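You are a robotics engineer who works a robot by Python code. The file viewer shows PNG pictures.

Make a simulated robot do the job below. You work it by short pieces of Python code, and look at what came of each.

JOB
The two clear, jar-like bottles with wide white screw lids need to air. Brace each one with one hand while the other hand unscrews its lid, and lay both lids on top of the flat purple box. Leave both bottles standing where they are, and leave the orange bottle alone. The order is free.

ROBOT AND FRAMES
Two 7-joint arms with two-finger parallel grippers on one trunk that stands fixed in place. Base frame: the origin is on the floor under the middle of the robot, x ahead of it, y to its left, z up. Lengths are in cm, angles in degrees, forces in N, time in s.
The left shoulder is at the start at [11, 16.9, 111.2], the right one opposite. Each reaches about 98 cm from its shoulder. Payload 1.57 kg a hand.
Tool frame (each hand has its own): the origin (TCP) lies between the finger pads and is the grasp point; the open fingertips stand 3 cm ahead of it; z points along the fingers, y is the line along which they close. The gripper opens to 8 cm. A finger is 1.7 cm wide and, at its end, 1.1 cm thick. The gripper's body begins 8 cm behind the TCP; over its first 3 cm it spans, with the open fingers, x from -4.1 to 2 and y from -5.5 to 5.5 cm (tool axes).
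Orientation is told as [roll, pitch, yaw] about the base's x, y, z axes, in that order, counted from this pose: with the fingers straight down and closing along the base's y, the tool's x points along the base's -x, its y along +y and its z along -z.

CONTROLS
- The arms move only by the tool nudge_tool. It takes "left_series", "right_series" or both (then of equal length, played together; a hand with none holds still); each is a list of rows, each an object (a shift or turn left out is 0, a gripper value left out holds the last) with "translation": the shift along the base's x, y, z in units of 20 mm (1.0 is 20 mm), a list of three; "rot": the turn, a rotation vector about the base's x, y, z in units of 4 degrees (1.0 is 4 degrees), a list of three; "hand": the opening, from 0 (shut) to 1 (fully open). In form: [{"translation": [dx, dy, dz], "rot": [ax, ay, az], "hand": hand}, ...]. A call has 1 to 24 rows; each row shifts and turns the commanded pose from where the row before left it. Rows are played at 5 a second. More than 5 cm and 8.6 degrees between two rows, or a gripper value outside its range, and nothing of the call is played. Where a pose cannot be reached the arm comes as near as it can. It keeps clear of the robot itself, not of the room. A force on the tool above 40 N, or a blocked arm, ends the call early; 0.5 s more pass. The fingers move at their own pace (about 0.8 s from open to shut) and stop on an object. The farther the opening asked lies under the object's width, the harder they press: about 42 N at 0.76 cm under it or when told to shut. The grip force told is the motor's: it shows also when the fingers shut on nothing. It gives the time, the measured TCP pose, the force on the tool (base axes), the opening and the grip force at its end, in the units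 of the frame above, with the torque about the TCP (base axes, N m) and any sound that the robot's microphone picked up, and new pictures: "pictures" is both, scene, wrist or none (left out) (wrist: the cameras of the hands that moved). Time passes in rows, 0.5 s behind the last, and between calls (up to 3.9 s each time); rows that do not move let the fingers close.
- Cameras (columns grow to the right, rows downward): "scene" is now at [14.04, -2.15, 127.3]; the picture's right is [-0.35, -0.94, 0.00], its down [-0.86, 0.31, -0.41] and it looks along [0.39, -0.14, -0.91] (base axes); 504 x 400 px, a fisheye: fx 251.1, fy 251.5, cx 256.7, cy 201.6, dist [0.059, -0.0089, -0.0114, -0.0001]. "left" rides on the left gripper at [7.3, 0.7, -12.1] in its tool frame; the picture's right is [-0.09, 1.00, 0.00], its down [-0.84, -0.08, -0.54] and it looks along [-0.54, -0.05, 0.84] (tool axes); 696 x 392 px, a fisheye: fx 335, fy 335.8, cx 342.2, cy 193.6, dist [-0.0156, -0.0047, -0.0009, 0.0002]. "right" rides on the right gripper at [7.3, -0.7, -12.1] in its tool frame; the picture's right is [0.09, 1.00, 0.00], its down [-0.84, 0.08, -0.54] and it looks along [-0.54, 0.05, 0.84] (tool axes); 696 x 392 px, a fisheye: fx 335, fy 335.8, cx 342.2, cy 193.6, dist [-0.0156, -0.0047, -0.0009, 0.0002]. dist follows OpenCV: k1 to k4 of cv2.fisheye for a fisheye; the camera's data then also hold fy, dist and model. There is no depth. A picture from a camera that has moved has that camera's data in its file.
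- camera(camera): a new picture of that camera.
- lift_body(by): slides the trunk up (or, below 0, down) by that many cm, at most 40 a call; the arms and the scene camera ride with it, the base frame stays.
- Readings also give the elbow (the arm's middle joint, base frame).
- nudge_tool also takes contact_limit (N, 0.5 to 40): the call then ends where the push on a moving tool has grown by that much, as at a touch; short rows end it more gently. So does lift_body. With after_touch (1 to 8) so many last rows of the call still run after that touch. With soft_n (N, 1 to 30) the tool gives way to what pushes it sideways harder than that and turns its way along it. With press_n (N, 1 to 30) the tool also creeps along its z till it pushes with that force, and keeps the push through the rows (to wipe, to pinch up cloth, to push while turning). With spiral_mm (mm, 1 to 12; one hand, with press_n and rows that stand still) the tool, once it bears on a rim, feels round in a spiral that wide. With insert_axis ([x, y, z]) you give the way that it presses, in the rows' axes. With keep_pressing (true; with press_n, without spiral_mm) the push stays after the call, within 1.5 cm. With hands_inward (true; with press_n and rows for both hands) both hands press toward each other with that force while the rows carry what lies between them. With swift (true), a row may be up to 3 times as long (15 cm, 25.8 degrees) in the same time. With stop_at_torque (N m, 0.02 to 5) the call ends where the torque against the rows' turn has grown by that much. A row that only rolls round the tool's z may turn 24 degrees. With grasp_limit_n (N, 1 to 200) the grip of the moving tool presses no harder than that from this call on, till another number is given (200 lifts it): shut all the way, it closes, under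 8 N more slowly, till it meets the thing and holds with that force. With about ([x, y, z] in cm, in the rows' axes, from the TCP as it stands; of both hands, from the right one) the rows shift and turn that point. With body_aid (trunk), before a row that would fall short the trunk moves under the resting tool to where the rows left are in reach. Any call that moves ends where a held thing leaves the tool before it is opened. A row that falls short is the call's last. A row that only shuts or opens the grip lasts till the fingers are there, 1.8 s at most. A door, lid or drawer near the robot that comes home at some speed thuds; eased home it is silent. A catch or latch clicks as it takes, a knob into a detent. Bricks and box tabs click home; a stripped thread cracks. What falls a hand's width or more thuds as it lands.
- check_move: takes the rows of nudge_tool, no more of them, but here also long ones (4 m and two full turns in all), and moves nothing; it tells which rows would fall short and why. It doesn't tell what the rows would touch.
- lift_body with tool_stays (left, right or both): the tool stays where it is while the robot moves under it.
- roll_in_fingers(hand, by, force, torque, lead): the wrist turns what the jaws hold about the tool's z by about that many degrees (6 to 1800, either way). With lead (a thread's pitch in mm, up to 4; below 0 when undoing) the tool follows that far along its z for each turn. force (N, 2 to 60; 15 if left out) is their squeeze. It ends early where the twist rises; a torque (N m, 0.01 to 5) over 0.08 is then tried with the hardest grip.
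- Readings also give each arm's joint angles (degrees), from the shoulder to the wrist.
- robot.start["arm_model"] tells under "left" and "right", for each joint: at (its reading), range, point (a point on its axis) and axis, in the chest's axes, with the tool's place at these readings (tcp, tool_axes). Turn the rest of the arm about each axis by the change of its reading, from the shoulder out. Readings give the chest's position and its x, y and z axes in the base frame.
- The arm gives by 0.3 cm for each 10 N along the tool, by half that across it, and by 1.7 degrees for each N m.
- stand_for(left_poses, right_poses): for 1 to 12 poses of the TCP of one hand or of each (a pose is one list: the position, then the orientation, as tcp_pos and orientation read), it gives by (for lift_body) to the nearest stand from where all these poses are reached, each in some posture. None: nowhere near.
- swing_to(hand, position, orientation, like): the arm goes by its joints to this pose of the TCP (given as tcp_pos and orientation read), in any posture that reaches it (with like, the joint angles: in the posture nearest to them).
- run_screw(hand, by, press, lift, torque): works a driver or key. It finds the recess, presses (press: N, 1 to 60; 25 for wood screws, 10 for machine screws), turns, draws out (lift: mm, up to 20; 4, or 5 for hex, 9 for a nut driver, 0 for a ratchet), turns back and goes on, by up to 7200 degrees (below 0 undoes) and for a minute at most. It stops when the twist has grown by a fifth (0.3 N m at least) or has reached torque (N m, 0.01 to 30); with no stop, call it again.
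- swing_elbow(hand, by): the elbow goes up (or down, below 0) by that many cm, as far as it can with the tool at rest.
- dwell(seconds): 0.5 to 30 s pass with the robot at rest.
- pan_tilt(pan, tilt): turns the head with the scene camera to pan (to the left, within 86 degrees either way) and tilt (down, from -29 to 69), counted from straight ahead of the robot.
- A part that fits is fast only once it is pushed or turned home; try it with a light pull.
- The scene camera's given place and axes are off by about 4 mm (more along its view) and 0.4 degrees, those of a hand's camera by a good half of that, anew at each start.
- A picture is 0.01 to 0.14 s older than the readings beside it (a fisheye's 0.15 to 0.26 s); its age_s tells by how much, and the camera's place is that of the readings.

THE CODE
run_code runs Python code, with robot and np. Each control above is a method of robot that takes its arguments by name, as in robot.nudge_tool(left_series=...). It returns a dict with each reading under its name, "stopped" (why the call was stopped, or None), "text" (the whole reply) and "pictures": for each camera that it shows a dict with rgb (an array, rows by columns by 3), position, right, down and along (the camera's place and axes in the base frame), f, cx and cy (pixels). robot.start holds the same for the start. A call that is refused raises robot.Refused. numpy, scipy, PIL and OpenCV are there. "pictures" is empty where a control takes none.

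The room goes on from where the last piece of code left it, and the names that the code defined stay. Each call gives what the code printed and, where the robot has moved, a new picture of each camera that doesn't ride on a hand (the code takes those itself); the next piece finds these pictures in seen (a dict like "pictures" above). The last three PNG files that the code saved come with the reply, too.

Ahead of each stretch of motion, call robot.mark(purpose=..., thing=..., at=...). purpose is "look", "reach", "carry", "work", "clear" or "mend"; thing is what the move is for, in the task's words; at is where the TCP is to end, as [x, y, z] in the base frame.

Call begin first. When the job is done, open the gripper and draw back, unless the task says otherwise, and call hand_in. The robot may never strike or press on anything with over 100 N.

Request:
begin()

```text
The code runs in /workdir/runs/start0.
time_s: 0.0
left_tcp_pos: [57.47, 15.91, 46.54]
left_orientation: [0.0, 0.1, -0.1]
left_force: [-0.3, 0.2, -0.7]
left_ft_torque: [0.01, -0.03, 0.01]
left_opening: 8.0
left_grasp_force: 0.0
left_joint angles: [2.7, 9.7, -3.7, 20.1, -6.9, -36.6, -1.5]
left_elbow: [37.66, 15.49, 70.47]
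right_tcp_pos: [57.48, -34.77, 45.72]
right_orientation: [0.0, 0.0, 0.0]
right_force: [-1.2, 0.1, -0.6]
right_ft_torque: [0.01, 0.01, -0.03]
right_opening: 8.01
right_grasp_force: 0.1
right_joint angles: [9.8, 12.6, 8.4, 15.1, 13.5, -33.1, -18.1]
right_elbow: [38.74, -28.52, 72.91]
trunk travel left (down, up): [-42.5, 46.5]
chest position: [0.32, -0.08, 102.66]
chest axes: [[1.0, -0.0002, -0.0028], [0.0002, 1.0, 0.0004], [0.0028, -0.0004, 1.0]]
head pan, tilt: [-20.2, 65.5]
at 0 s; pictures: scene
```

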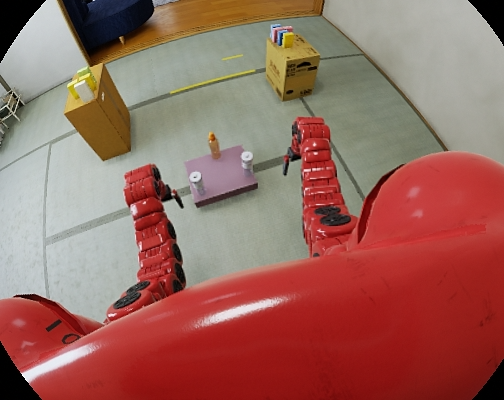

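```python
from PIL import Image
import cv2
def save(p,name,crop=None,s=1):
    im=p['rgb']
    if crop: im=im[crop[1]:crop[3],crop[0]:crop[2]]
    im=Image.fromarray(np.asarray(im,dtype=np.uint8))
    if s!=1: im=im.resize((int(im.width*s),int(im.height*s)),Image.BICUBIC)
    im.save(name)
print(robot.start.keys())
print(robot.start['arm_model'])
P={}
for c in ['scene','left','right']:
    r=robot.camera(camera=c)
    P[c]=r['pictures'][c]
    print({k:v for k,v in P[c].items() if k!='rgb'})
save(P['scene'],'s.png',(170,115,280,215),8)
save(P['left'],'l.png',s=1.5)
save(P['right'],'r.png',s=1.5)
```

```text
dict_keys(['stopped', 'text', 'time_s', 'left_tcp_pos', 'left_orientation', 'left_force', 'left_ft_torque', 'left_opening', 'left_grasp_force', 'left_joint angles', 'left_elbow', 'right_tcp_pos', 'right_orientation', 'right_force', 'right_ft_torque', 'right_opening', 'right_grasp_force', 'right_joint angles', 'right_elbow', 'trunk travel left (down, up)', 'chest position', 'chest axes', 'head pan, tilt', 'pictures', 'arm_model'])
{'left': {'at': [2.74, 9.73, -3.71, 20.13, -6.89, -36.56, -1.45], 'range': [[-141.0, 141.0], [-24.0, 37.0], [-36.0, 36.0], [-17.0, 37.0], [-164.0, 164.0], [-39.0, 39.0], [-172.0, 172.0]], 'point': [[10.69, 16.99, 8.58], [13.63, 17.12, -11.02], [19.28, 17.01, -21.05], [37.65, 15.5, -31.71], [43.06, 15.64, -29.74], [57.15, 15.99, -34.14], [57.18, 15.99, -40.14]], 'axis': [[-0.0028, 0.0004, 1.0], [0.1435, -2.9966, 0.0017], [1.7415, 0.084, 0.9799], [-0.0633, -3.9738, 0.4529], [-0.9398, -0.0239, -0.3409], [0.0758, -2.999, 0.0014], [-0.0044, 0.0004, 1.0]], 'slides': [False, False, False, False, False, False, False], 'tcp': [57.25, 15.98, -55.64], 'tool_axes': [[-1.0, 0.0001, -0.0044], [0.0001, 1.0, -0.0004], [0.0044, -0.0004, -1.0]]}, 'right': {'at':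 [9.78, 12.64, 8.44, 15.12, 13.46, -33.09, -18.1], 'range': [[-141.0, 141.0], [-24.0, 37.0], [-36.0, 36.0], [-17.0, 37.0], [-164.0, 164.0], [-39.0, 39.0], [-172.0, 172.0]], 'point': [[10.69, -16.89, 8.59], [14.41, -17.53, -10.72], [21.22, -19.56, -19.74], [38.64, -28.55, -29.82], [44.04, -30.32, -28.87], [57.18, -34.61, -35.07], [57.2, -34.61, -41.07]], 'axis': [[0.0028, -0.0004, -1.0], [-0.5096, -2.9564, -0.0001], [-1.5517, 0.2675, -1.2332], [-1.3559, -3.6504, 0.9142], [0.9373, -0.3067, 0.1655], [-0.9325, -2.8514, -0.0031], [0.0046, -0.0004, -1.0]], 'slides': [False, False, False, False, False, False, False], 'tcp': [57.28, -34.62, -56.57], 'tool_axes': [[-1.0, 0.0002, -0.0046], [0.0002, 1.0, -0.0004], [0.0046, -0.0004, -1.0]]}}
{'position': array([ 14.04,  -2.15, 127.3 ]), 'right': array([-3.458e-01, -9.383e-01,  5.000e-04]), 'down': array([-0.8551,  0.3149, -0.4118]), 'along': array([ 0.3863, -0.1429, -0.9113]), 'f': 251.1, 'cx': 256.7, 'cy': 201.6, 'fy': 251.5, 'dist': array([ 0.059 , -0.0089, -0.0114, -0.0001]), 'model': 'fisheye', 'age_s': 0.215}
{'position': array([50.12, 16.7 , 58.75]), 'right': array([9.340e-02, 9.956e-01, 9.000e-04]), 'down': array([ 0.8372, -0.0791,  0.5412]), 'along': array([ 0.5389, -0.0498, -0.8409]), 'f': 335.0, 'cx': 342.2, 'cy': 193.6, 'fy': 335.8, 'dist': array([-0.0156, -0.0047, -0.0009,  0.0002]), 'model': 'fisheye', 'age_s': 0.22}
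{'position': array([ 50.16, -35.46,  57.82]), 'right': array([-0.0917,  0.9958,  0.0012]), 'down': array([0.8374, 0.0764, 0.5413]), 'along': array([ 0.5389,  0.0507, -0.8409]), 'f': 335.0, 'cx': 342.2, 'cy': 193.6, 'fy': 335.8, 'dist': array([-0.0156, -0.0047, -0.0009,  0.0002]), 'model': 'fisheye', 'age_s': 0.209}
at 0 s; pictures: s.png, l.png, r.png
```

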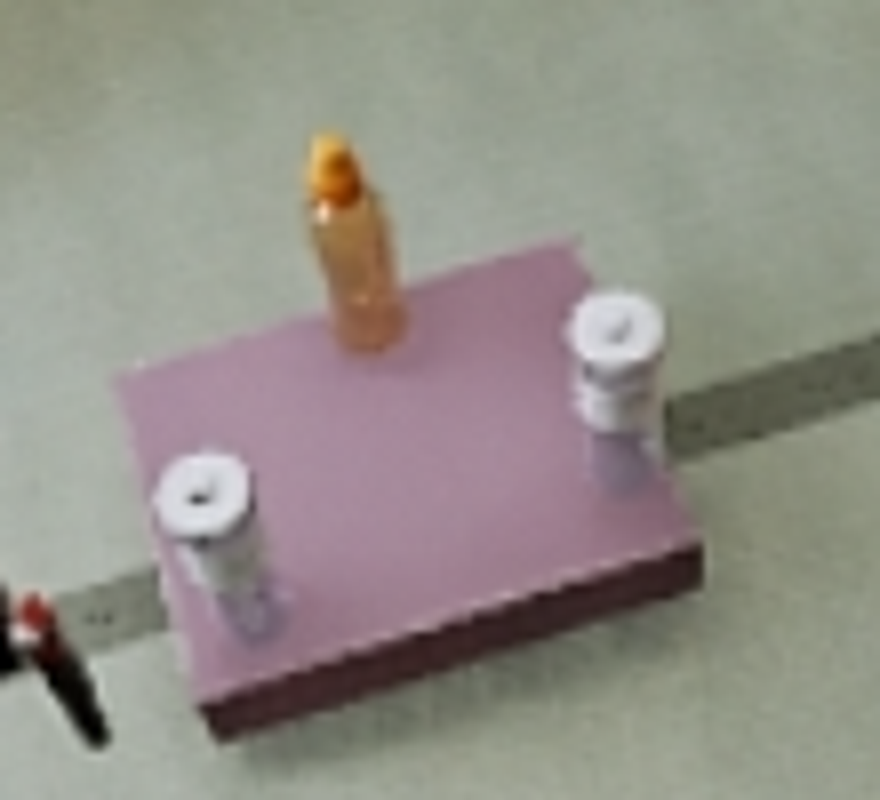

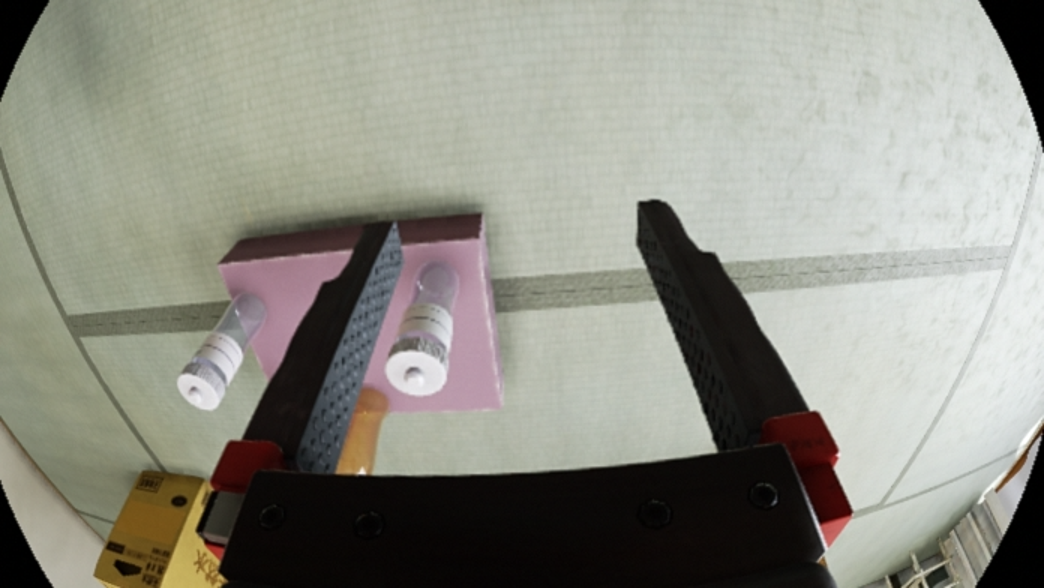

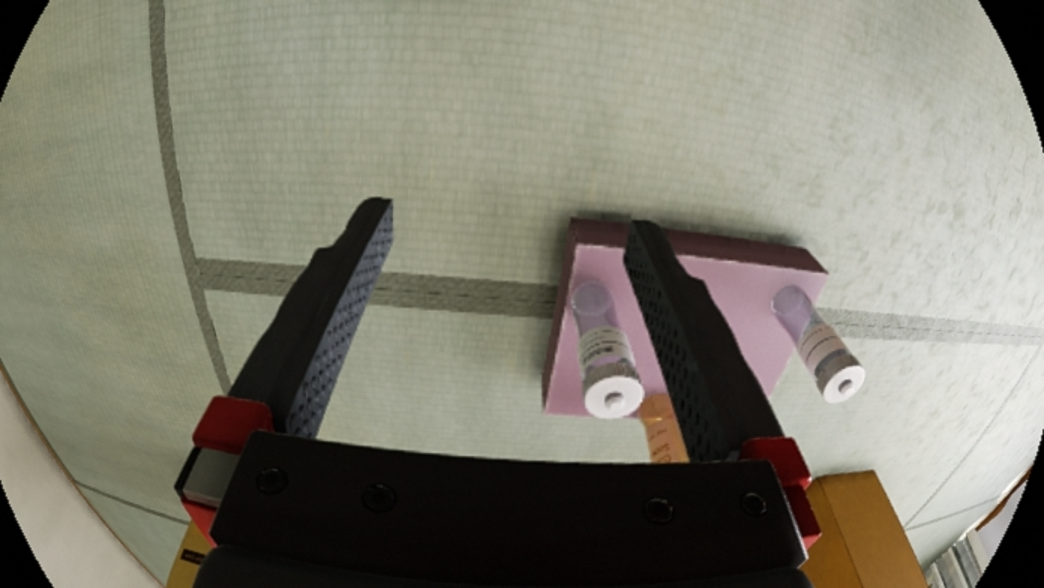

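```python
save(P['left'],'l.png',(105,125,355,300),5)
save(P['right'],'r.png',(345,125,595,300),5)
```

```text
at 0 s; pictures: l.png, r.png
```

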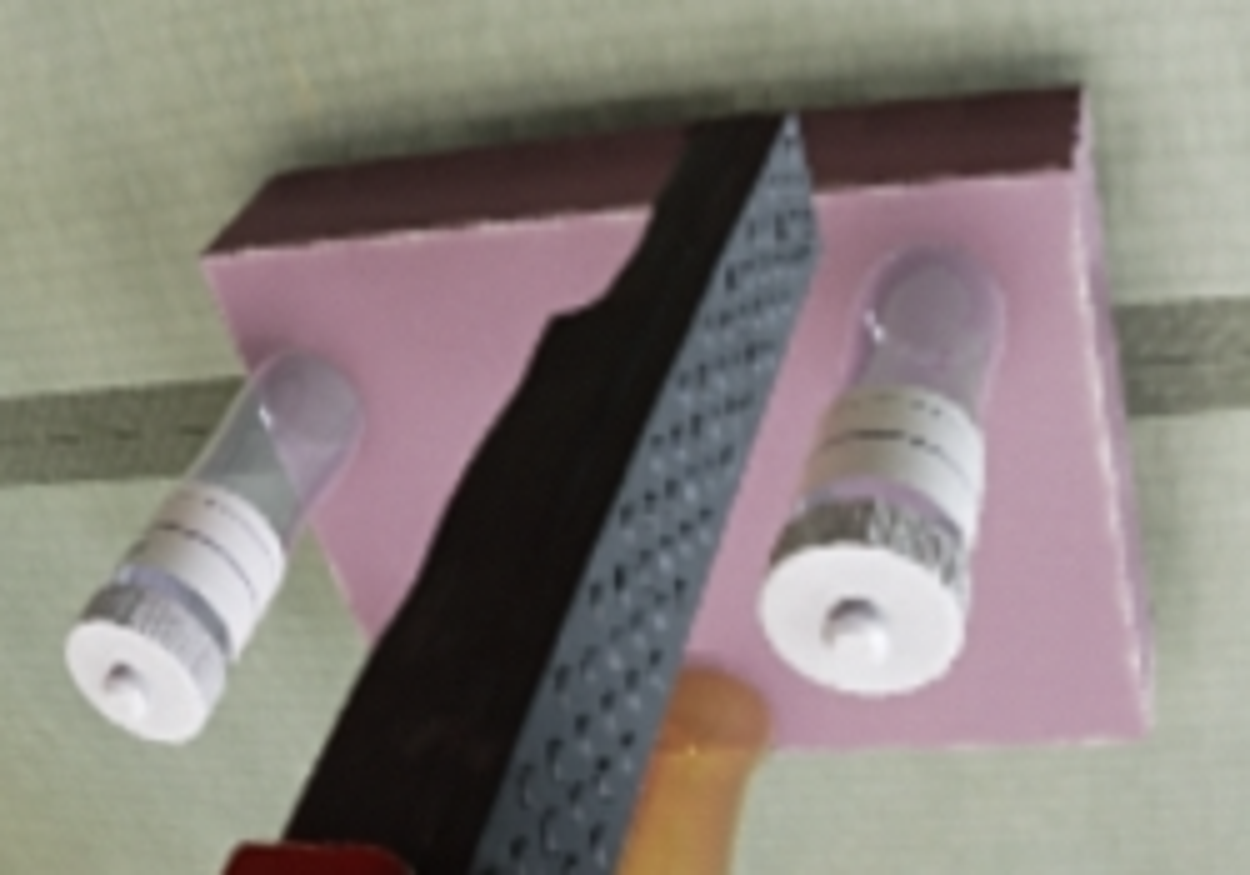

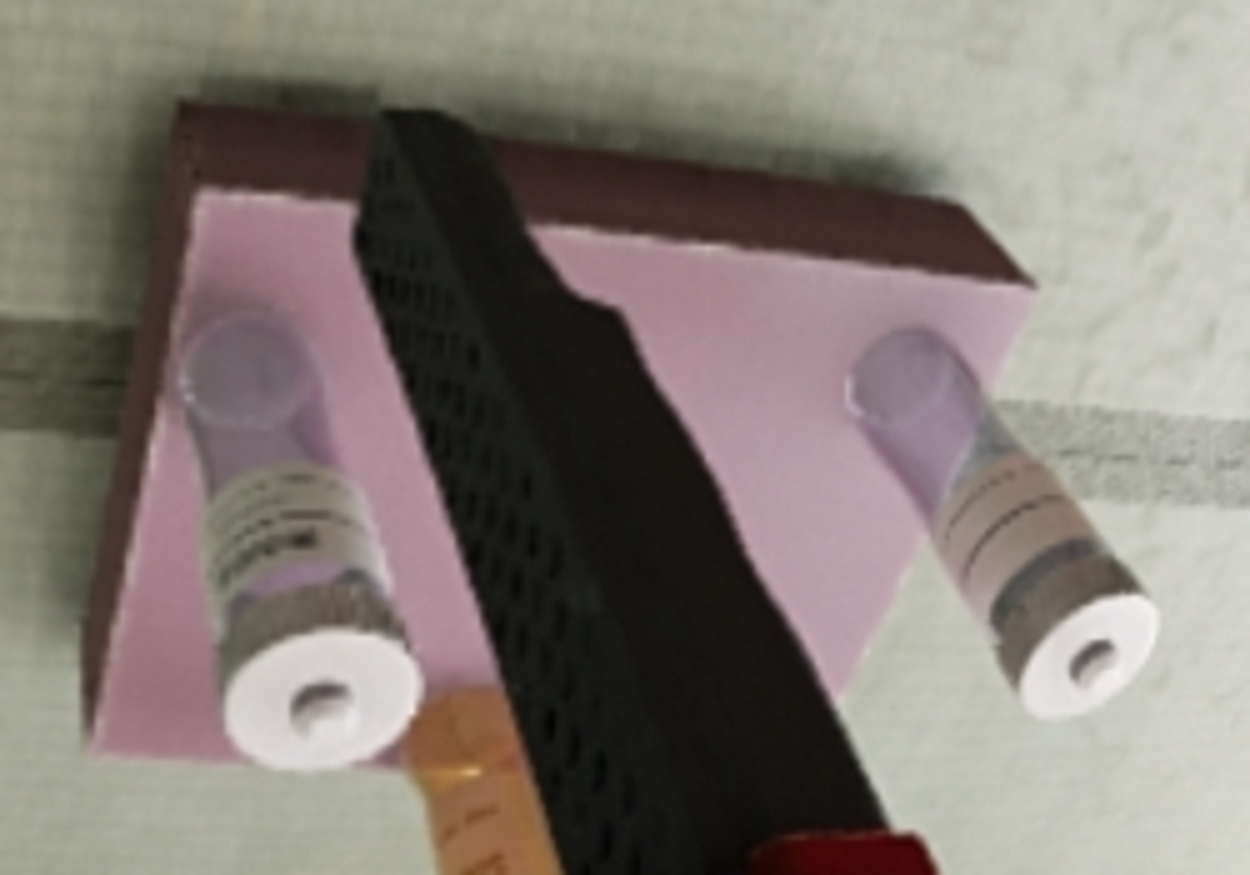

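```python
from scipy.spatial.transform import Rotation as Rot
from scipy.optimize import least_squares
def K(p): return np.array([[p['f'],0,p['cx']],[0,p['fy'],p['cy']],[0,0,1.]])
def Rc(p): return np.array([p['right'],p['down'],p['along']]).T
def ray(p,uv):
    x=cv2.fisheye.undistortPoints(np.array([[uv]],float),K(p),np.array(p['dist'],float))[0,0]
    d=Rc(p)@np.array([x[0],x[1],1]); return np.array(p['position'],float),d/np.linalg.norm(d)
def proj(p,X):
    X=np.atleast_2d(X); c=(X-p['position'])@Rc(p)
    r=np.hypot(c[:,0],c[:,1]); th=np.arctan2(r,c[:,2]); k=p['dist']
    td=th*(1+k[0]*th**2+k[1]*th**4+k[2]*th**6+k[3]*th**8)
    s=td/np.maximum(r,1e-9)
    return np.stack([p['cx']+p['f']*c[:,0]*s,p['cy']+p['fy']*c[:,1]*s],1)
def tri(obs):
    A=np.zeros((3,3));b=np.zeros(3);rs=[ray(p,uv) for p,uv in obs]
    for o,d in rs:
        M=np.eye(3)-np.outer(d,d);A+=M;b+=M@o
    X=np.linalg.solve(A,b)
    return X.round(2),[round(float(np.linalg.norm(np.cross(X-o,d))),2) for o,d in rs]
def onz(p,uv,z):
    o,d=ray(p,uv); return o+d*(z-o[2])/d[2]
def zz(x,y,x0,y0,s): return (x0+(x+.5)/s-.5,y0+(y+.5)/s-.5)
L=lambda x,y:(P['left'],zz(x,y,105,125,5))
R=lambda x,y:(P['right'],zz(x,y,345,125,5))
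S=lambda x,y:(P['scene'],zz(x,y,170,115,8))
for n,o in {'lidL':[L(862,618),R(1089,656),S(204,493)],'lidR':[L(138,681),R(323,701),S(617,327)],
 'knobL':[L(860,640),R(1100,668)],'knobR':[L(126,695),R(326,716)],
 'baseL':[L(930,305),R(902,380),S(255,612)],'baseR':[L(310,402),R(246,368),S(622,470)],
 'boxNL':[L(1075,170),R(1036,290),S(197,705)],'boxNR':[L(203,258),R(198,190),S(704,538)],
 'boxFL':[L(1143,738),S(113,378)],'boxFR':[R(95,750),S(580,235)],
 'floorNL':[L(1083,87),R(962,203),S(217,744)],'floorNR':[L(275,178),R(178,100),S(704,586)],
 'orange':[L(712,720),R(468,735),S(370,322)]}.items():
    print(n,tri(o),tri(o[:2]))
```

```text
lidL (array([80.68,  4.75, 24.09]), [0.15, 0.11, 0.17]) (array([80.66,  4.63, 24.12]), [0.09, 0.09])
lidR (array([ 82.89, -22.6 ,  24.1 ]), [0.27, 0.15, 0.31]) (array([ 82.79, -22.76,  24.1 ]), [0.14, 0.14])
knobL (array([80.65,  4.69, 24.88]), [0.02, 0.02]) (array([80.65,  4.69, 24.88]), [0.02, 0.02])
knobR (array([ 82.67, -22.83,  24.88]), [0.1, 0.1]) (array([ 82.67, -22.83,  24.88]), [0.1, 0.1])
baseL (array([80.63,  4.72,  7.63]), [0.33, 0.07, 0.36]) (array([80.45,  4.56,  7.65]), [0.14, 0.14])
baseR (array([ 82.64, -22.6 ,   7.32]), [0.34, 0.34, 0.61]) (array([ 82.58, -22.95,   7.28]), [0.09, 0.09])
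boxNL (array([76.08, 10.45,  6.76]), [0.19, 0.17, 0.09]) (array([76.06, 10.38,  6.79]), [0.17, 0.17])
boxNR (array([ 75.72, -25.69,   6.98]), [0.31, 0.12, 0.28]) (array([ 75.63, -25.79,   6.91]), [0.18, 0.18])
boxFL (array([102.73,  10.  ,   8.1 ]), [0.21, 0.21]) (array([102.73,  10.  ,   8.1 ]), [0.21, 0.21])
boxFR (array([103.36, -25.82,   7.  ]), [0.06, 0.06]) (array([103.36, -25.82,   7.  ]), [0.06, 0.06])
floorNL (array([76.  , 10.44, -0.16]), [0.24, 0.08, 0.31]) (array([75.87, 10.29, -0.14]), [0.08, 0.08])
floorNR (array([ 7.563e+01, -2.569e+01,  1.000e-02]), [0.22, 0.12, 0.31]) (array([ 75.53, -25.79,  -0.09]), [0.08, 0.08])
orange (array([100.81,  -9.21,   7.68]), [0.23, 0.12, 0.32]) (array([100.69,  -9.38,   7.73]), [0.05, 0.05])
at 0 s; pictures: none, as the robot has not moved
```

```python
from PIL import ImageDraw
def circ(c,r,z,n=60):
    t=np.linspace(0,2*np.pi,n); return np.stack([c[0]+r*np.cos(t),c[1]+r*np.sin(t),np.full(n,z)],1)
def over(p,name,crop,s,curves):
    im=Image.fromarray(np.asarray(p['rgb'],dtype=np.uint8)[crop[1]:crop[3],crop[0]:crop[2]]); im=im.resize((im.width*s,im.height*s),Image.BICUBIC)
    d=ImageDraw.Draw(im)
    for X,col in curves:
        uv=(proj(p,X)-np.array(crop[:2])+.5)*s-.5
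        for u in uv: d.ellipse([u[0]-.8,u[1]-.8,u[0]+.8,u[1]+.8],fill=col)
    im.save(name)
def fitc(p,pts,z):
    X=np.array([onz(p,uv,z)[:2] for uv in pts])
    r=least_squares(lambda q:np.hypot(*(X-q[:2]).T)-q[2],[*X.mean(0),2.5],loss='soft_l1',f_scale=.05)
    return r.x.round(2)
print(fitc(P['left'],[L(*u)[1] for u in [(760,605),(850,543),(963,630),(875,694),(790,665),(935,575)]],24.1))
print(fitc(P['right'],[R(*u)[1] for u in [(225,712),(335,632),(420,685),(310,770),(255,658),(392,740)]],24.1))
BL=np.array([80.63,4.68]);BR=np.array([82.75,-22.76])
cv=[]
for c in (BL,BR):
    cv+=[(circ(c,2.83,24.1),'red'),(circ(c,2.83,22.1),'blue'),(circ(c,2.6,7.0),'green'),(circ(c,2.7,15.0),'yellow'),(circ(c,2.7,19.5),'cyan')]
over(P['left'],'l.png',(105,160,325,285),6,cv)
over(P['right'],'r.png',(370,170,590,295),6,cv)
```

```text
[80.69  4.57  2.91]
[ 83.07 -22.71   2.85]
at 0 s; pictures: l.png, r.png
```

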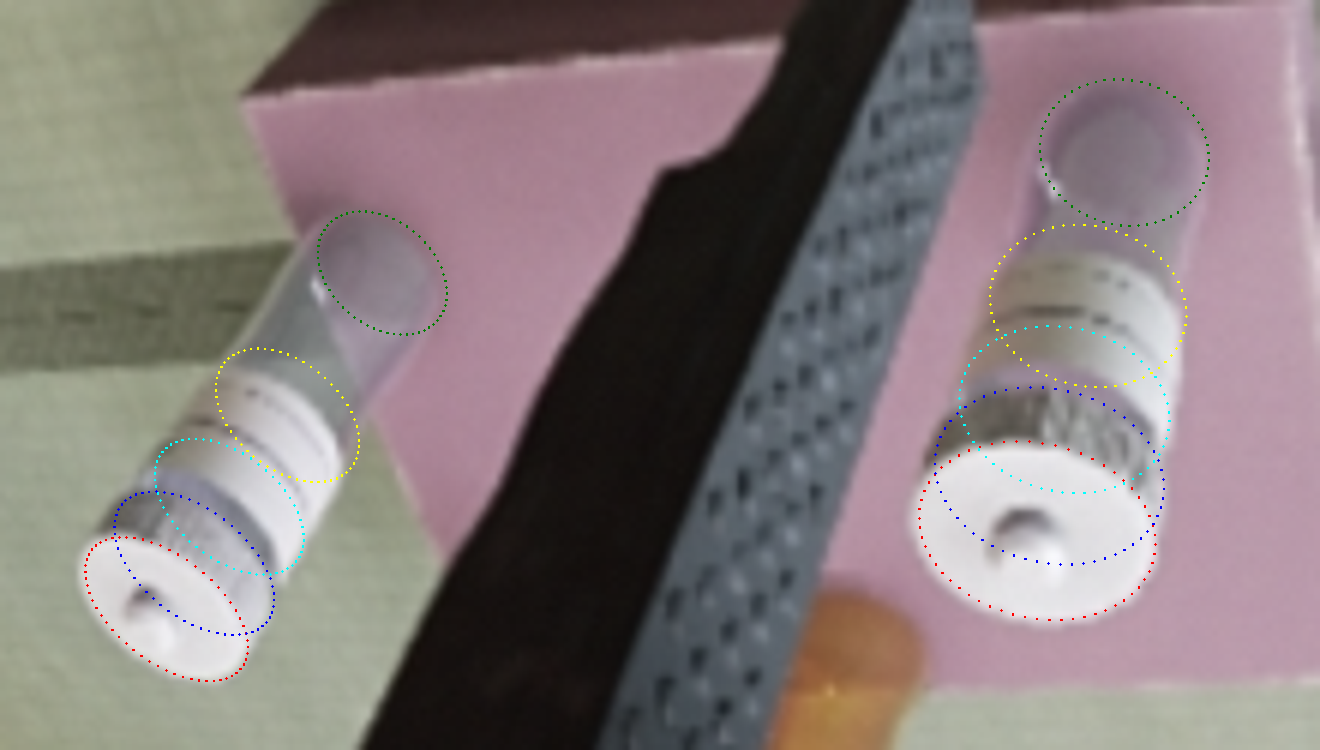

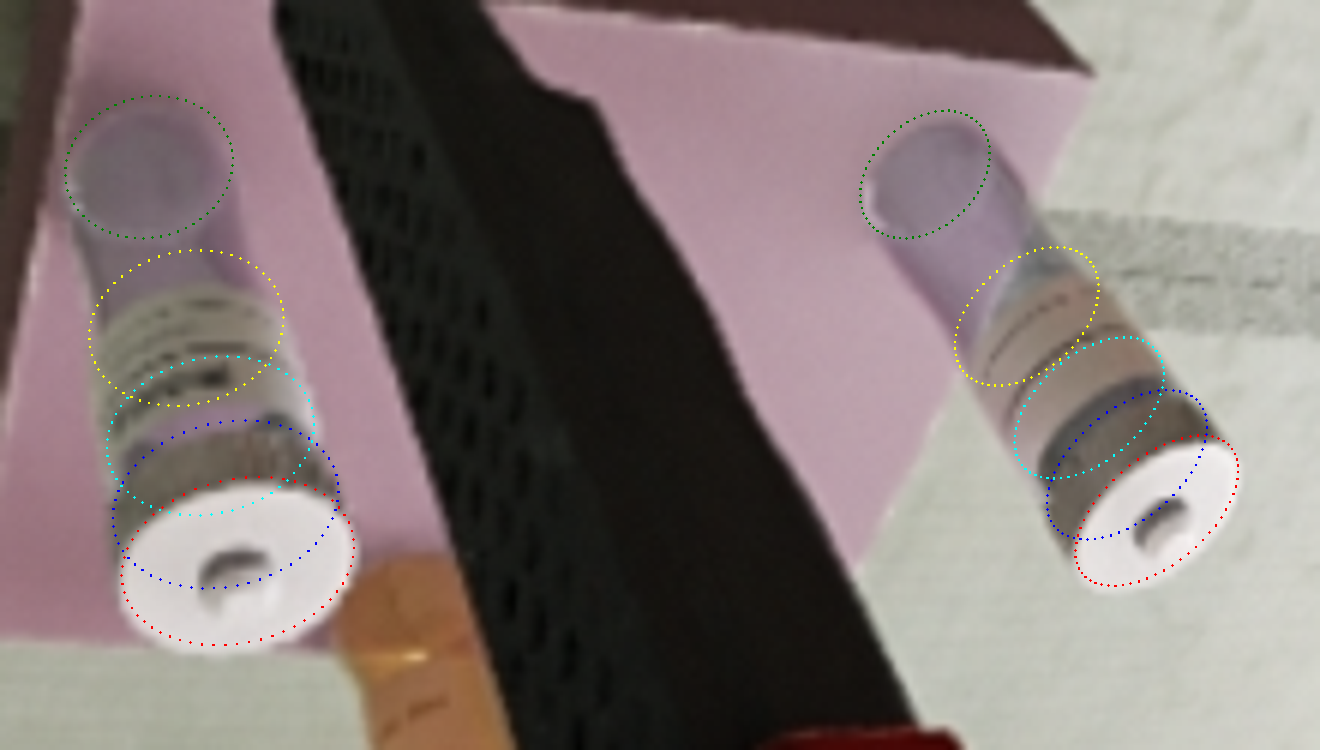

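```python
def T(f,**k):
    try:
        r=f(**k); return r
    except robot.Refused as e:
        print('REFUSED',e)
for pit in (-60,-70):
    r=T(robot.stand_for,left_poses=[[*BL,15,0,pit,-20],[*BR,15,0,pit,-30],[BL[0]-10,BL[1]+3,19,0,pit,-20]],right_poses=[[*BL,25.3,0,0,0],[*BR,25.3,0,0,0],[*BL,31,0,0,0],[82,-5,10.2,0,0,0],[82,-13,10.2,0,0,0]])
    print(r)
for n,k in {'Llid':dict(right_poses=[[*BL,25.3,0,0,0],[*BL,31,0,0,0]]),'Rlid':dict(right_poses=[[*BR,25.3,0,0,0],[*BR,31,0,0,0]]),'place':dict(right_poses=[[82,-5,10.2,0,0,0]]),'place2':dict(right_poses=[[80.5,-12,10.2,0,0,0]]),
 'braceL':dict(left_poses=[[*BL,15,0,-60,-20]]),'braceR':dict(left_poses=[[*BR,15,0,-60,-30]])}.items():
    print(n,T(robot.stand_for,**k))
```

```text
{'stopped': None, 'text': 'by: None', 'by': None, 'pictures': {}}
{'stopped': None, 'text': 'by: None', 'by': None, 'pictures': {}}
Llid {'stopped': None, 'text': 'by: None', 'by': None, 'pictures': {}}
Rlid {'stopped': None, 'text': 'by: None', 'by': None, 'pictures': {}}
place {'stopped': None, 'text': 'by: None', 'by': None, 'pictures': {}}
place2 {'stopped': None, 'text': 'by: None', 'by': None, 'pictures': {}}
braceL {'stopped': None, 'text': 'by: -40.0', 'by': -40.0, 'pictures': {}}
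braceR {'stopped': None, 'text': 'by: None', 'by': None, 'pictures': {}}
at 0 s; pictures: scene
```

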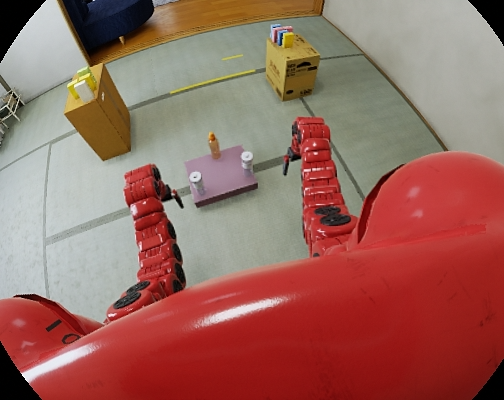

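```python
AM=robot.start['arm_model']
CH0=np.array(robot.start['chest position']); CA=np.array(robot.start['chest axes'])
R0=np.diag([-1.,1,-1])
def ori2R(o): return Rot.from_euler('xyz',o,degrees=True).as_matrix()@R0
def R2ori(Rm): return Rot.from_matrix(Rm@R0.T).as_euler('xyz',degrees=True)
def fk(h,q,dz=0,pts=False):
    m=AM[h]; Rm=np.eye(3); t=np.zeros(3); out=[]
    for i in range(7):
        p=np.array(m['point'][i]); out.append(Rm@p+t)
        r=Rot.from_rotvec(np.array(m['axis'][i])*np.radians(q[i]-m['at'][i])).as_matrix()
        t=Rm@(p-r@p)+t; Rm=Rm@r
    tcp=Rm@np.array(m['tcp'])+t; A=Rm@np.array(m['tool_axes']).T
    C=CA.T; o=CH0+[0,0,dz]
    if pts: return np.array([C@x+o for x in out+[tcp]])
    return C@tcp+o,C@A
print(fk('left',robot.start['left_joint angles']))
rng=np.random.default_rng(0)
def ik(h,pos,ori,dz,q0=None,n=6):
    Rt=ori2R(ori) if np.ndim(ori)==1 else ori; lo,hi=np.array(AM[h]['range']).T
    def res(q):
        p,A=fk(h,q,dz); return np.r_[p-pos,30*Rot.from_matrix(A@Rt.T).as_rotvec()]
    best=None
    for k in range(n):
        s=np.array(q0 if q0 is not None else AM[h]['at'],float) if k==0 else lo+(hi-lo)*rng.uniform(.15,.85,7)
        r=least_squares(res,np.clip(s,lo+.01,hi-.01),bounds=(lo,hi),max_nfev=60)
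        if best is None or r.cost<best.cost-1e-6: best=r
        if best.cost<1e-4: break
    return best.x.round(1),round(float(np.sqrt(2*best.cost)),2)
for h,B in (('left',BL),('right',BL),('right',BR),('left',BR)):
    sh=np.array([11,16.9 if h=='left' else -16.9]); yaw=np.degrees(np.arctan2(*(B-sh)[::-1]))
    for z in (25.3,15):
      for pit in ((0,-15,-30,-60,-90) if z>20 else (-30,-45,-60,-75,-90)):
        print(h,B,z,pit,round(yaw),ik(h,np.r_[B,z],[0,pit,yaw],-42.4,n=3))
```

```text
(array([57.25107642, 15.89233923, 46.75675872]), array([[-1.00000320e+00,  1.87776238e-03, -4.16205668e-03],
       [ 1.87910573e-03,  9.99998352e-01,  3.76121033e-04],
       [ 4.16271695e-03,  3.68421628e-04, -1.00000503e+00]]))
left [80.63  4.68] 25.3 0 -10 (array([ -8.6,  22.5,  -0.8,  11.7,  -0.6, -33.3,  -0.2]), 13.39)
left [80.63  4.68] 25.3 -15 -10 (array([ -8.6,  22. ,  -0.8,  11.7,  -0.6, -29.5,  -0.2]), 9.06)
left [80.63  4.68] 25.3 -30 -10 (array([ -8.6,  21.3,  -0.8,  11.7,  -0.6, -25.3,  -0.2]), 5.08)
left [80.63  4.68] 25.3 -60 -10 (array([ -0.5,  16.5,  -8. ,  14.9, -10. , -16.7,  -1. ]), 0.0)
left [80.63  4.68] 25.3 -90 -10 (array([-8.6, 14.4, -1. , 11.7, -2.8, -0. ,  1.4]), 0.62)
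left [80.63  4.68] 15 -30 -10 (array([ -8.6,  17.8,  -0.8,  11.7,  -0.7, -21.6,  -0.3]), 6.94)
left [80.63  4.68] 15 -45 -10 (array([ -8.5,  16.6,  -0.8,  11.7,  -0.6, -16.4,  -0.5]), 4.29)
left [80.63  4.68] 15 -60 -10 (array([ -8.4,  14.9,  -0.7,  11.7,  -0.2, -10.4,  -1. ]), 3.03)
left [80.63  4.68] 15 -75 -10 (array([-8.3, 13.1, -0.8, 11.7,  0.3, -4.1, -1.7]), 3.55)
left [80.63  4.68] 15 -90 -10 (array([-8.7, 11.7, -0.8, 11.7, -2. ,  1.5,  0.7]), 5.68)
right [80.63  4.68] 25.3 0 17 (array([-20.4,  24. ,   1.7,   9.9,   1. , -32.5,   0.3]), 13.16)
right [80.63  4.68] 25.3 -15 17 (array([-20.4,  23.6,   1.7,   9.9,   1. , -28.8,   0.4]), 8.83)
right [80.63  4.68] 25.3 -30 17 (array([-20.4,  22.9,   1.7,   9.9,   1. , -24.6,   0.4]), 4.84)
right [80.63  4.68] 25.3 -60 17 (array([-34.6,  20.6,  13.2,   7.6,  20.2, -11.6,  -9.2]), 0.0)
right [80.63  4.68] 25.3 -90 17 (array([-20.6,  16.1,   2.1,   9.8,   5.5,   0.8,  -2.8]), 0.32)
right [80.63  4.68] 15 -30 17 (array([-20.4,  19.5,   1.7,   9.9,   1.3, -20.9,   0.7]), 6.7)
right [80.63  4.68] 15 -45 17 (array([-20.5,  18.2,   1.6,   9.9,   1.1, -15.7,   1. ]), 4.02)
right [80.63  4.68] 15 -60 17 (array([-20.6,  16.6,   1.6,   9.9,   0.3,  -9.7,   2. ]), 2.72)
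right [80.63  4.68] 15 -75 17 (array([-21.2,  14.8,   2. ,   9.9,   0.4,  -3.4,   2.7]), 3.22)
right [80.63  4.68] 15 -90 17 (array([-20.4,  13.4,   1.8,   9.8,   4.4,   2.3,  -1.6]), 5.32)
right [ 82.75 -22.76] 25.3 0 -5 (array([  1.5,  24. ,   1.7,   9.9,   1. , -32.7,   0.3]), 12.39)
right [ 82.75 -22.76] 25.3 -15 -5 (array([  1.5,  23.6,   1.7,   9.9,   1. , -29. ,   0.3]), 8.04)
right [ 82.75 -22.76] 25.3 -30 -5 (array([  1.5,  22.9,   1.7,   9.9,   1. , -24.8,   0.4]), 4.02)
right [ 82.75 -22.76] 25.3 -60 -5 (array([ 11.7,  16.4,  -7.3,  16.5,  -9.9, -18.6,  -0.6]), 0.0)
right [ 82.75 -22.76] 25.3 -90 -5 (array([  8.7,  14.2,  -2.4,  13.1,   8.9,  -1.7, -12.4]), 0.0)
right [ 82.75 -22.76] 15 -30 -5 (array([  1.5,  19.4,   1.7,   9.9,   1.4, -21.1,   0.7]), 5.88)
right [ 82.75 -22.76] 15 -45 -5 (array([  1.4,  18.2,   1.6,   9.9,   1.2, -15.8,   1. ]), 3.17)
right [ 82.75 -22.76] 15 -60 -5 (array([ 1.3, 16.5,  1.6,  9.9,  0.3, -9.6,  2. ]), 1.87)
right [ 82.75 -22.76] 15 -75 -5 (array([ 0.6, 14.7,  2.1,  9.8,  1.4, -3.1,  1.9]), 2.43)
right [ 82.75 -22.76] 15 -90 -5 (array([ 1.5, 13.2,  1.8,  9.8,  4.5,  2.6, -1.6]), 4.6)
left [ 82.75 -22.76] 25.3 0 -29 (array([-27.5,  22.3,  -0.8,  11.7,  -0.6, -30.1,  -0.2]), 22.79)
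left [ 82.75 -22.76] 25.3 -15 -29 (array([-27.6,  21.8,  -0.8,  11.7,  -0.6, -26.5,  -0.2]), 18.72)
left [ 82.75 -22.76] 25.3 -30 -29 (array([-27.5,  21.1,  -0.8,  11.7,  -0.6, -22.6,  -0.2]), 15.1)
left [ 82.75 -22.76] 25.3 -60 -29 (array([-27.5,  19. ,  -0.8,  11.7,  -0.4, -13.5,  -0.5]), 10.24)
left [ 82.75 -22.76] 25.3 -90 -29 (array([-27.5,  16.4,  -0.8,  11.7,  -0.1,  -3.3,  -0.9]), 10.6)
left [ 82.75 -22.76] 15 -30 -29 (array([-27.5,  18.2,  -0.8,  11.7,  -0.6, -19.9,  -0.4]), 16.97)
left [ 82.75 -22.76] 15 -45 -29 (array([-27.5,  17.3,  -0.8,  11.7,  -0.5, -15.6,  -0.5]), 14.6)
left [ 82.75 -22.76] 15 -60 -29 (array([-27.5,  16.1,  -0.7,  11.7,  -0.2, -11.1,  -0.8]), 13.35)
left [ 82.75 -22.76] 15 -75 -29 (array([-27.4,  15. ,  -0.7,  11.7,   0.3,  -6.4,  -1.4]), 13.43)
left [ 82.75 -22.76] 15 -90 -29 (array([-27.5,  13.9,  -0.8,  11.7,  -0.6,  -1.9,  -0.6]), 14.83)
at 0 s; pictures: none, as the robot has not moved
```

```python
import time
def sf(h,*poses):
    return robot.stand_for(**{h+'_poses':[list(map(float,p)) for p in poses]})['by']
t0=time.time()
for h,B in (('left',BL),('right',BL),('right',BR),('left',BR)):
    sh=np.array([11,16.9 if h=='left' else -16.9]); yaw=np.degrees(np.arctan2(*(B-sh)[::-1]))
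    for z in (25.3,16):
        print(h,B,z,round(yaw),{pit:sf(h,[*B,z,0,pit,yaw]) for pit in ((0,-15,-30,-45,-60,-90) if z>20 else (-30,-45,-60,-75,-90))},round(time.time()-t0))
```

```text
left [80.63  4.68] 25.3 -10 {0: None, -15: None, -30: -40.0, -45: -40.0, -60: -40.0, -90: -40.0} 1
left [80.63  4.68] 16 -10 {-30: -40.0, -45: -40.0, -60: -40.0, -75: -40.0, -90: None} 2
right [80.63  4.68] 25.3 17 {0: None, -15: None, -30: -40.0, -45: -40.0, -60: -40.0, -90: -40.0} 3
right [80.63  4.68] 16 17 {-30: None, -45: -40.0, -60: -40.0, -75: -40.0, -90: None} 4
right [ 82.75 -22.76] 25.3 -5 {0: None, -15: None, -30: -40.0, -45: -40.0, -60: -40.0, -90: -40.0} 5
right [ 82.75 -22.76] 16 -5 {-30: None, -45: -40.0, -60: -40.0, -75: -40.0, -90: None} 6
left [ 82.75 -22.76] 25.3 -29 {0: None, -15: None, -30: None, -45: None, -60: None, -90: None} 7
left [ 82.75 -22.76] 16 -29 {-30: None, -45: None, -60: None, -75: None, -90: None} 8
at 0 s; pictures: scene
```

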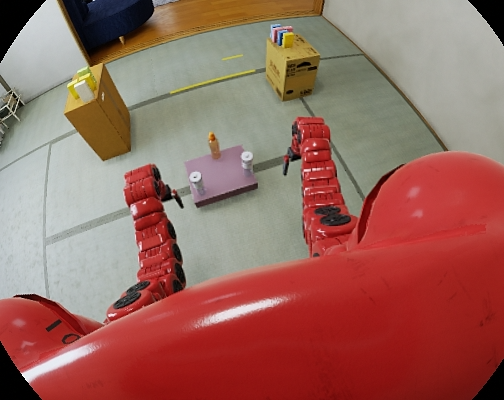

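```python
SH={'left':np.array([11,16.9]),'right':np.array([11,-16.95])}
def maxr(h,yaw,z,pit,dy=0,roll=0):
    lo,hi=55,90; u=np.array([np.cos(np.radians(yaw)),np.sin(np.radians(yaw))])
    for i in range(7):
        m=(lo+hi)/2
        if sf(h,[*(SH[h]+m*u),z,roll,pit,yaw+dy]) is None: hi=m
        else: lo=m
    return round(lo,1)
for h in SH: print(h,np.linalg.norm(BL-SH[h]),np.linalg.norm(BR-SH[h]))
t0=time.time()
for z in (27,20,12):
    print(z,{pit:maxr('left',-29,z,pit) for pit in (0,-30,-45,-60,-75)},round(time.time()-t0))
```

```text
left 70.69416736902699 81.98157170974461
right 72.91223354142979 71.98484979493949
27 {0: 61.6, -30: 73.6, -45: 78.0, -60: 80.4, -75: 80.7} 3
20 {0: 60.5, -30: 72.0, -45: 75.8, -60: 77.7, -75: 76.9} 5
12 {0: 58.0, -30: 69.2, -45: 72.2, -60: 73.0, -75: 70.3} 8
at 0 s; pictures: scene
```

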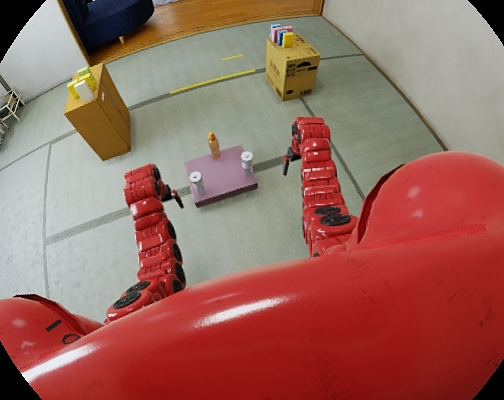

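```python
for d in (15,25,33):
    rows=[{'translation':[0,0,d/2/8]}]*8
    r=robot.check_move(left_series=rows,right_series=rows); print(d,r['text'])
print(r.keys())
```

```text
15 every row is in reach
25 left hand would fall short: row 5, 6, 7, 8 (row 5: joint 3, 6 at its end (1 is at the shoulder); short by 0.4 cm and 0.0 degrees; the last pose is in reach with the trunk moved by 10.0 cm; with body_aid the robot looks for a place from which the rows are in reach)
right hand would fall short: row 6, 7, 8 (row 6: joint 3, 6 at its end (1 is at the shoulder); short by 1.2 cm and 0.0 degrees; the last pose is in reach with the trunk moved by 10.0 cm; with body_aid the robot looks for a place from which the rows are in reach)
33 left hand would fall short: row 4, 5, 6, 7, 8 (row 4: joint 3, 6 at its end (1 is at the shoulder); short by 1.3 cm and 0.0 degrees; the last pose is in reach with the trunk moved by 20.0 cm; with body_aid the robot looks for a place from which the rows are in reach)
right hand would fall short: row 5, 6, 7, 8 (row 5: joint 3, 6 at its end (1 is at the shoulder); short by 3.0 cm and 0.0 degrees; the last pose is in reach with the trunk moved by 20.0 cm; with body_aid the robot looks for a place from which the rows are in reach)
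dict_keys(['stopped', 'text', 'left hand would fall short', 'right hand would fall short', 'pictures'])
at 0 s; pictures: scene
```

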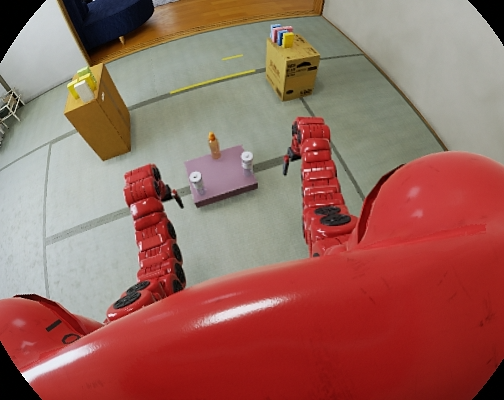

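```python
import re
ST=dict(robot.start)
def pose(h): return np.array(ST[h+'_tcp_pos'],float),ori2R(ST[h+'_orientation'])
def seg(a,b,n=None,hand=None,ms=4.0,mr=8.0):
    d=b[0]-a[0]; rv=Rot.from_matrix(b[1]@a[1].T).as_rotvec(degrees=True)
    if n is None: n=max(1,int(np.ceil(max(np.linalg.norm(d)/ms,np.linalg.norm(rv)/mr))))
    rows=[{'translation':list(map(float,d/n/2)),'rot':list(map(float,rv/n/4))} for i in range(n)]
    if hand is not None:
        for r in rows: r['hand']=hand
    return rows
def G(pt,pit,yaw,ahead=0,roll=0,dz=0):
    Rm=ori2R([roll,pit,yaw]); return np.array(pt,float)-ahead*Rm[:,2]+[0,0,dz],Rm
def chk(**paths):
    k={}
    for h,ps in paths.items():
        a=pose(h); rows=[]
        for b in ps: rows+=seg(a,b,1); a=b
        k[h+'_series']=rows
    return robot.check_move(**k)['text']
DZ=42.4
u=np.array([np.cos(np.radians(-29)),np.sin(np.radians(-29))])
for z,pit in ((24,-65),(20,-62),(16,-60)):
    for r_ in (78,80,82):
        print(z,pit,r_,chk(left=[G([*(SH['left']+70*u),z],pit,-29,dz=DZ),G([*(SH['left']+r_*u),z],pit,-29,dz=DZ)])[:150])
```

```text
24 -65 78 every row is in reach
24 -65 80 every row is in reach
24 -65 82 left hand would fall short: row 2 (row 2: the arm can't take that pose from this posture; short by 1.4 cm and 0.0 degrees; the last pose is in reach w
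20 -62 78 every row is in reach
20 -62 80 left hand would fall short: row 2 (row 2: the arm can't take that pose from this posture; short by 1.0 cm and 0.0 degrees; the last pose is in reach w
20 -62 82 left hand would fall short: row 2 (row 2: the arm can't take that pose from this posture; short by 3.0 cm and 0.0 degrees; the last pose is in reach w
16 -60 78 left hand would fall short: row 2 (row 2: the arm can't take that pose from this posture; short by 1.1 cm and 0.0 degrees; the last pose is in reach w
16 -60 80 left hand would fall short: row 2 (row 2: the arm can't take that pose from this posture; short by 3.0 cm and 0.0 degrees; the last pose is in reach w
16 -60 82 left hand would fall short: row 2 (row 2: the arm can't take that pose from this posture; short by 5.1 cm and 0.0 degrees; the last pose is in reach w
at 0 s; pictures: scene
```

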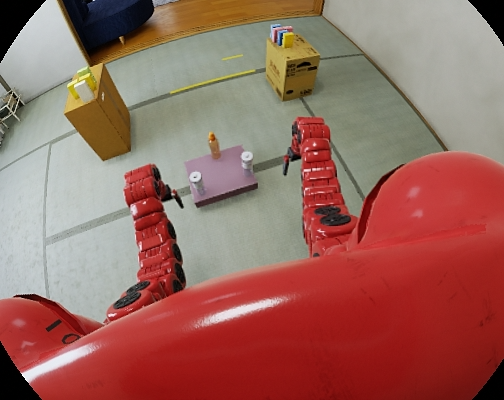

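```python
def ok(t): return t.startswith('every')
def yawrange(h,pt,pit,ahead):
    y0=np.degrees(np.arctan2(*(np.array(pt[:2])-SH[h])[::-1])); out=[]
    for sg in (-1,1):
        ys=[y0+sg*4*i for i in range(20)]
        t=chk(**{h:[G(pt,pit,y,ahead,dz=DZ) for y in ys]})
        m=re.search(r'short: row (\d+)',t)
        i=int(m.group(1))-2 if m else 19
        out.append(None if i<0 else round(ys[i]))
    return out
BRs=BR+4*np.array([-np.cos(np.radians(29)),np.sin(np.radians(29))]); print(BRs)
for nm,B in (('L',BL),('Rs',BRs),('R',BR)):
    for h in ('left','right'):
        print(nm,h,'lid',{pit:yawrange(h,[*B,23.2],pit,2.0) for pit in (-30,-40,-50,-60,-70)})
        print(nm,h,'brace',{(z,pit):yawrange(h,[*B,z],pit,1.0) for z in (11,14,17) for pit in (-55,-70)})
```

```text
[ 79.25152117 -20.82076152]
L left lid {-30: [-54, 34], -40: [-62, 42], -50: [-62, 42], -60: [-62, 42], -70: [-58, 38]}
L left brace {(11, -55): [-42, 22], (11, -70): [-38, 18], (14, -55): [-50, 30], (14, -70): [-46, 26], (17, -55): [-54, 34], (17, -70): [-50, 30]}
L right lid {-30: [-11, 45], -40: [-23, 57], -50: [-27, 61], -60: [-23, 65], -70: [-7, 61]}
L right brace {(11, -55): [-7, 41], (11, -70): [1, 33], (14, -55): [-7, 49], (14, -70): [-7, 45], (17, -55): [-11, 53], (17, -70): [-7, 49]}
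Rs left lid {-30: [None, None], -40: [-37, -21], -50: [-57, -1], -60: [-61, 3], -70: [-61, 3]}
Rs left brace {(11, -55): [None, None], (11, -70): [None, None], (14, -55): [None, None], (14, -70): [None, None], (17, -55): [-37, -21], (17, -70): [-37, -21]}
Rs right lid {-30: [-59, 53], -40: [-63, 57], -50: [-63, 57], -60: [-59, 53], -70: [-59, 53]}
Rs right brace {(11, -55): [-43, 37], (11, -70): [-39, 33], (14, -55): [-51, 45], (14, -70): [-43, 37], (17, -55): [-55, 49], (17, -70): [-47, 45]}
R left lid {-30: [None, None], -40: [None, None], -50: [None, None], -60: [-37, -21], -70: [-41, -17]}
R left brace {(11, -55): [None, None], (11, -70): [None, None], (14, -55): [None, None], (14, -70): [None, None], (17, -55): [None, None], (17, -70): [None, None]}
R right lid {-30: [-41, 31], -40: [-49, 39], -50: [-53, 43], -60: [-53, 43], -70: [-53, 43]}
R right brace {(11, -55): [-33, 23], (11, -70): [-25, 15], (14, -55): [-41, 31], (14, -70): [-37, 27], (17, -55): [-45, 35], (17, -70): [-41, 31]}
at 0 s; pictures: scene
```

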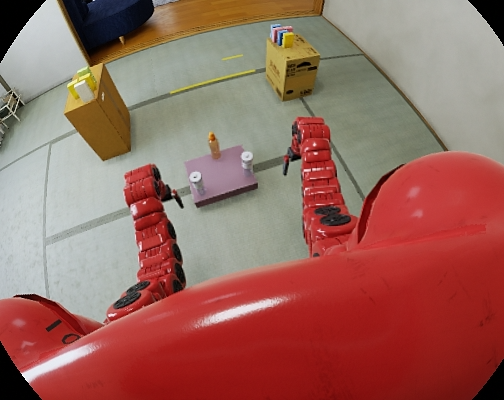

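```python
def both(hb,pb,hl,pt,pit,ys,ahead=2.0):
    ps=[G(pt,pit,y,ahead,dz=DZ) for y in ys]
    return chk(**{hb:[pb]*len(ps),hl:ps})
for zb,pb,yb in ((14,-65,-40),(13,-65,-30),(13,-65,-10)):
  for pit in (-40,-50):
    ys=list(range(52,-30,-8))
    print(zb,pb,yb,pit,ys,'\n ',both('left',G([*BL,zb],pb,yb,1.0,dz=DZ),'right',[*BL,23.2],pit,ys)[:330])
ys=list(range(-58,5,6))
for zb,pb,yb in ((14,-62,25),(14,-62,0)):
    print(zb,pb,yb,ys,'\n ',both('right',G([*BRs,zb],pb,yb,1.0,dz=DZ),'left',[*BRs,23.2],-60,ys)[:330])
```

```text
14 -65 -40 -40 [52, 44, 36, 28, 20, 12, 4, -4, -12, -20, -28] 
  right hand would fall short: row 11 (row 11: the arm can't take that pose from this posture; short by 0.1 cm and 5.0 degrees; the last pose is in reach with the trunk moved by -10.0 cm; with body_aid the robot looks for a place from which the rows are in reach)
14 -65 -40 -50 [52, 44, 36, 28, 20, 12, 4, -4, -12, -20, -28] 
  every row is in reach
13 -65 -30 -40 [52, 44, 36, 28, 20, 12, 4, -4, -12, -20, -28] 
  right hand would fall short: row 11 (row 11: the arm can't take that pose from this posture; short by 0.1 cm and 5.0 degrees; the last pose is in reach with the trunk moved by -10.0 cm; with body_aid the robot looks for a place from which the rows are in reach)
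13 -65 -30 -50 [52, 44, 36, 28, 20, 12, 4, -4, -12, -20, -28] 
  right hand would fall short: row 11 (row 11: the arm can't take that pose from this posture; short by 0.1 cm and 3.0 degrees; the last pose is in reach with the trunk moved by -5.0 cm; with body_aid the robot looks for a place from which the rows are in reach)
13 -65 -10 -40 [52, 44, 36, 28, 20, 12, 4, -4, -12, -20, -28] 
  right hand would fall short: row 11 (row 11: the arm can't take that pose from this posture; short by 0.1 cm and 5.0 degrees; the last pose is in reach with the trunk moved by -10.0 cm; with body_aid the robot looks for a place from which the rows are in reach)
13 -65 -10 -50 [52, 44, 36, 28, 20, 12, 4, -4, -12, -20, -28] 
  right hand would fall short: row 9, 10, 11 (row 9: the arm would meet the other arm; short by 0.2 cm and 7.0 degrees; the last pose is in reach with the trunk moved by -5.0 cm; with body_aid the robot looks for a place from which the rows are in reach)
14 -62 25 [-58, -52, -46, -40, -34, -28, -22, -16, -10, -4, 2] 
  every row is in reach
14 -62 0 [-58, -52, -46, -40, -34, -28, -22, -16, -10, -4, 2] 
  left hand would fall short: row 9, 10, 11 (row 9: the arm would meet the other arm; short by 0.1 cm and 6.0 degrees; the last pose is in reach with the trunk moved by -5.0 cm; with body_aid the robot looks for a place from which the rows are in reach)
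at 0 s; pictures: scene
```

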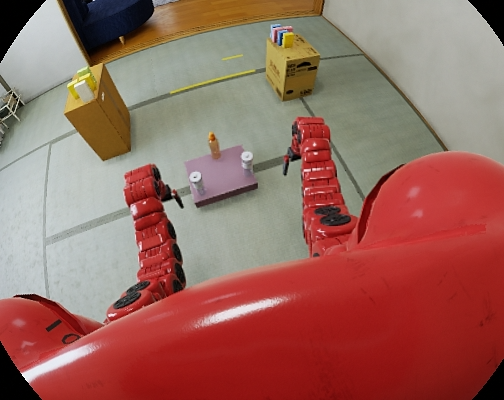

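```python
for h,pt,pit,yaws in (('right',[81,-13,8.4],-42,(0,10,20)),('right',[82.5,-13,8.4],-42,(0,10,20)),('left',[80,-4.5,8.4],-58,(-17,-8,0)),('left',[80,-4.5,8.4],-55,(-17,-8,0)),('left',[80.8,-4.5,8.4],-55,(-17,-8,0))):
    print(h,pt,pit,chk(**{h:[G(pt,pit,y,2.0,dz=DZ) for y in yaws]})[:140])
pl=G([*BL,13.5],-62,-38,11); print(pl[0])
pl0=(np.array([pl[0][0],pl[0][1],46.5]),pl[1])
pr0=G([70,-14,45.7],-42,0)
print(chk(left=[pl0],right=[pr0]))
up=lambda p,d:(p[0]+[0,0,d],p[1])
print(chk(left=[pl0,up(pl0,14.5),up(pl0,14.5)],right=[pr0,up(pr0,14.5),up(pr0,42.4)]))
```

```text
right [81, -13, 8.4] -42 every row is in reach
right [82.5, -13, 8.4] -42 every row is in reach
left [80, -4.5, 8.4] -58 every row is in reach
left [80, -4.5, 8.4] -55 every row is in reach
left [80.8, -4.5, 8.4] -55 every row is in reach
[72.97650582 10.65956499 18.66418719]
every row is in reach
every row is in reach
at 0 s; pictures: scene
```

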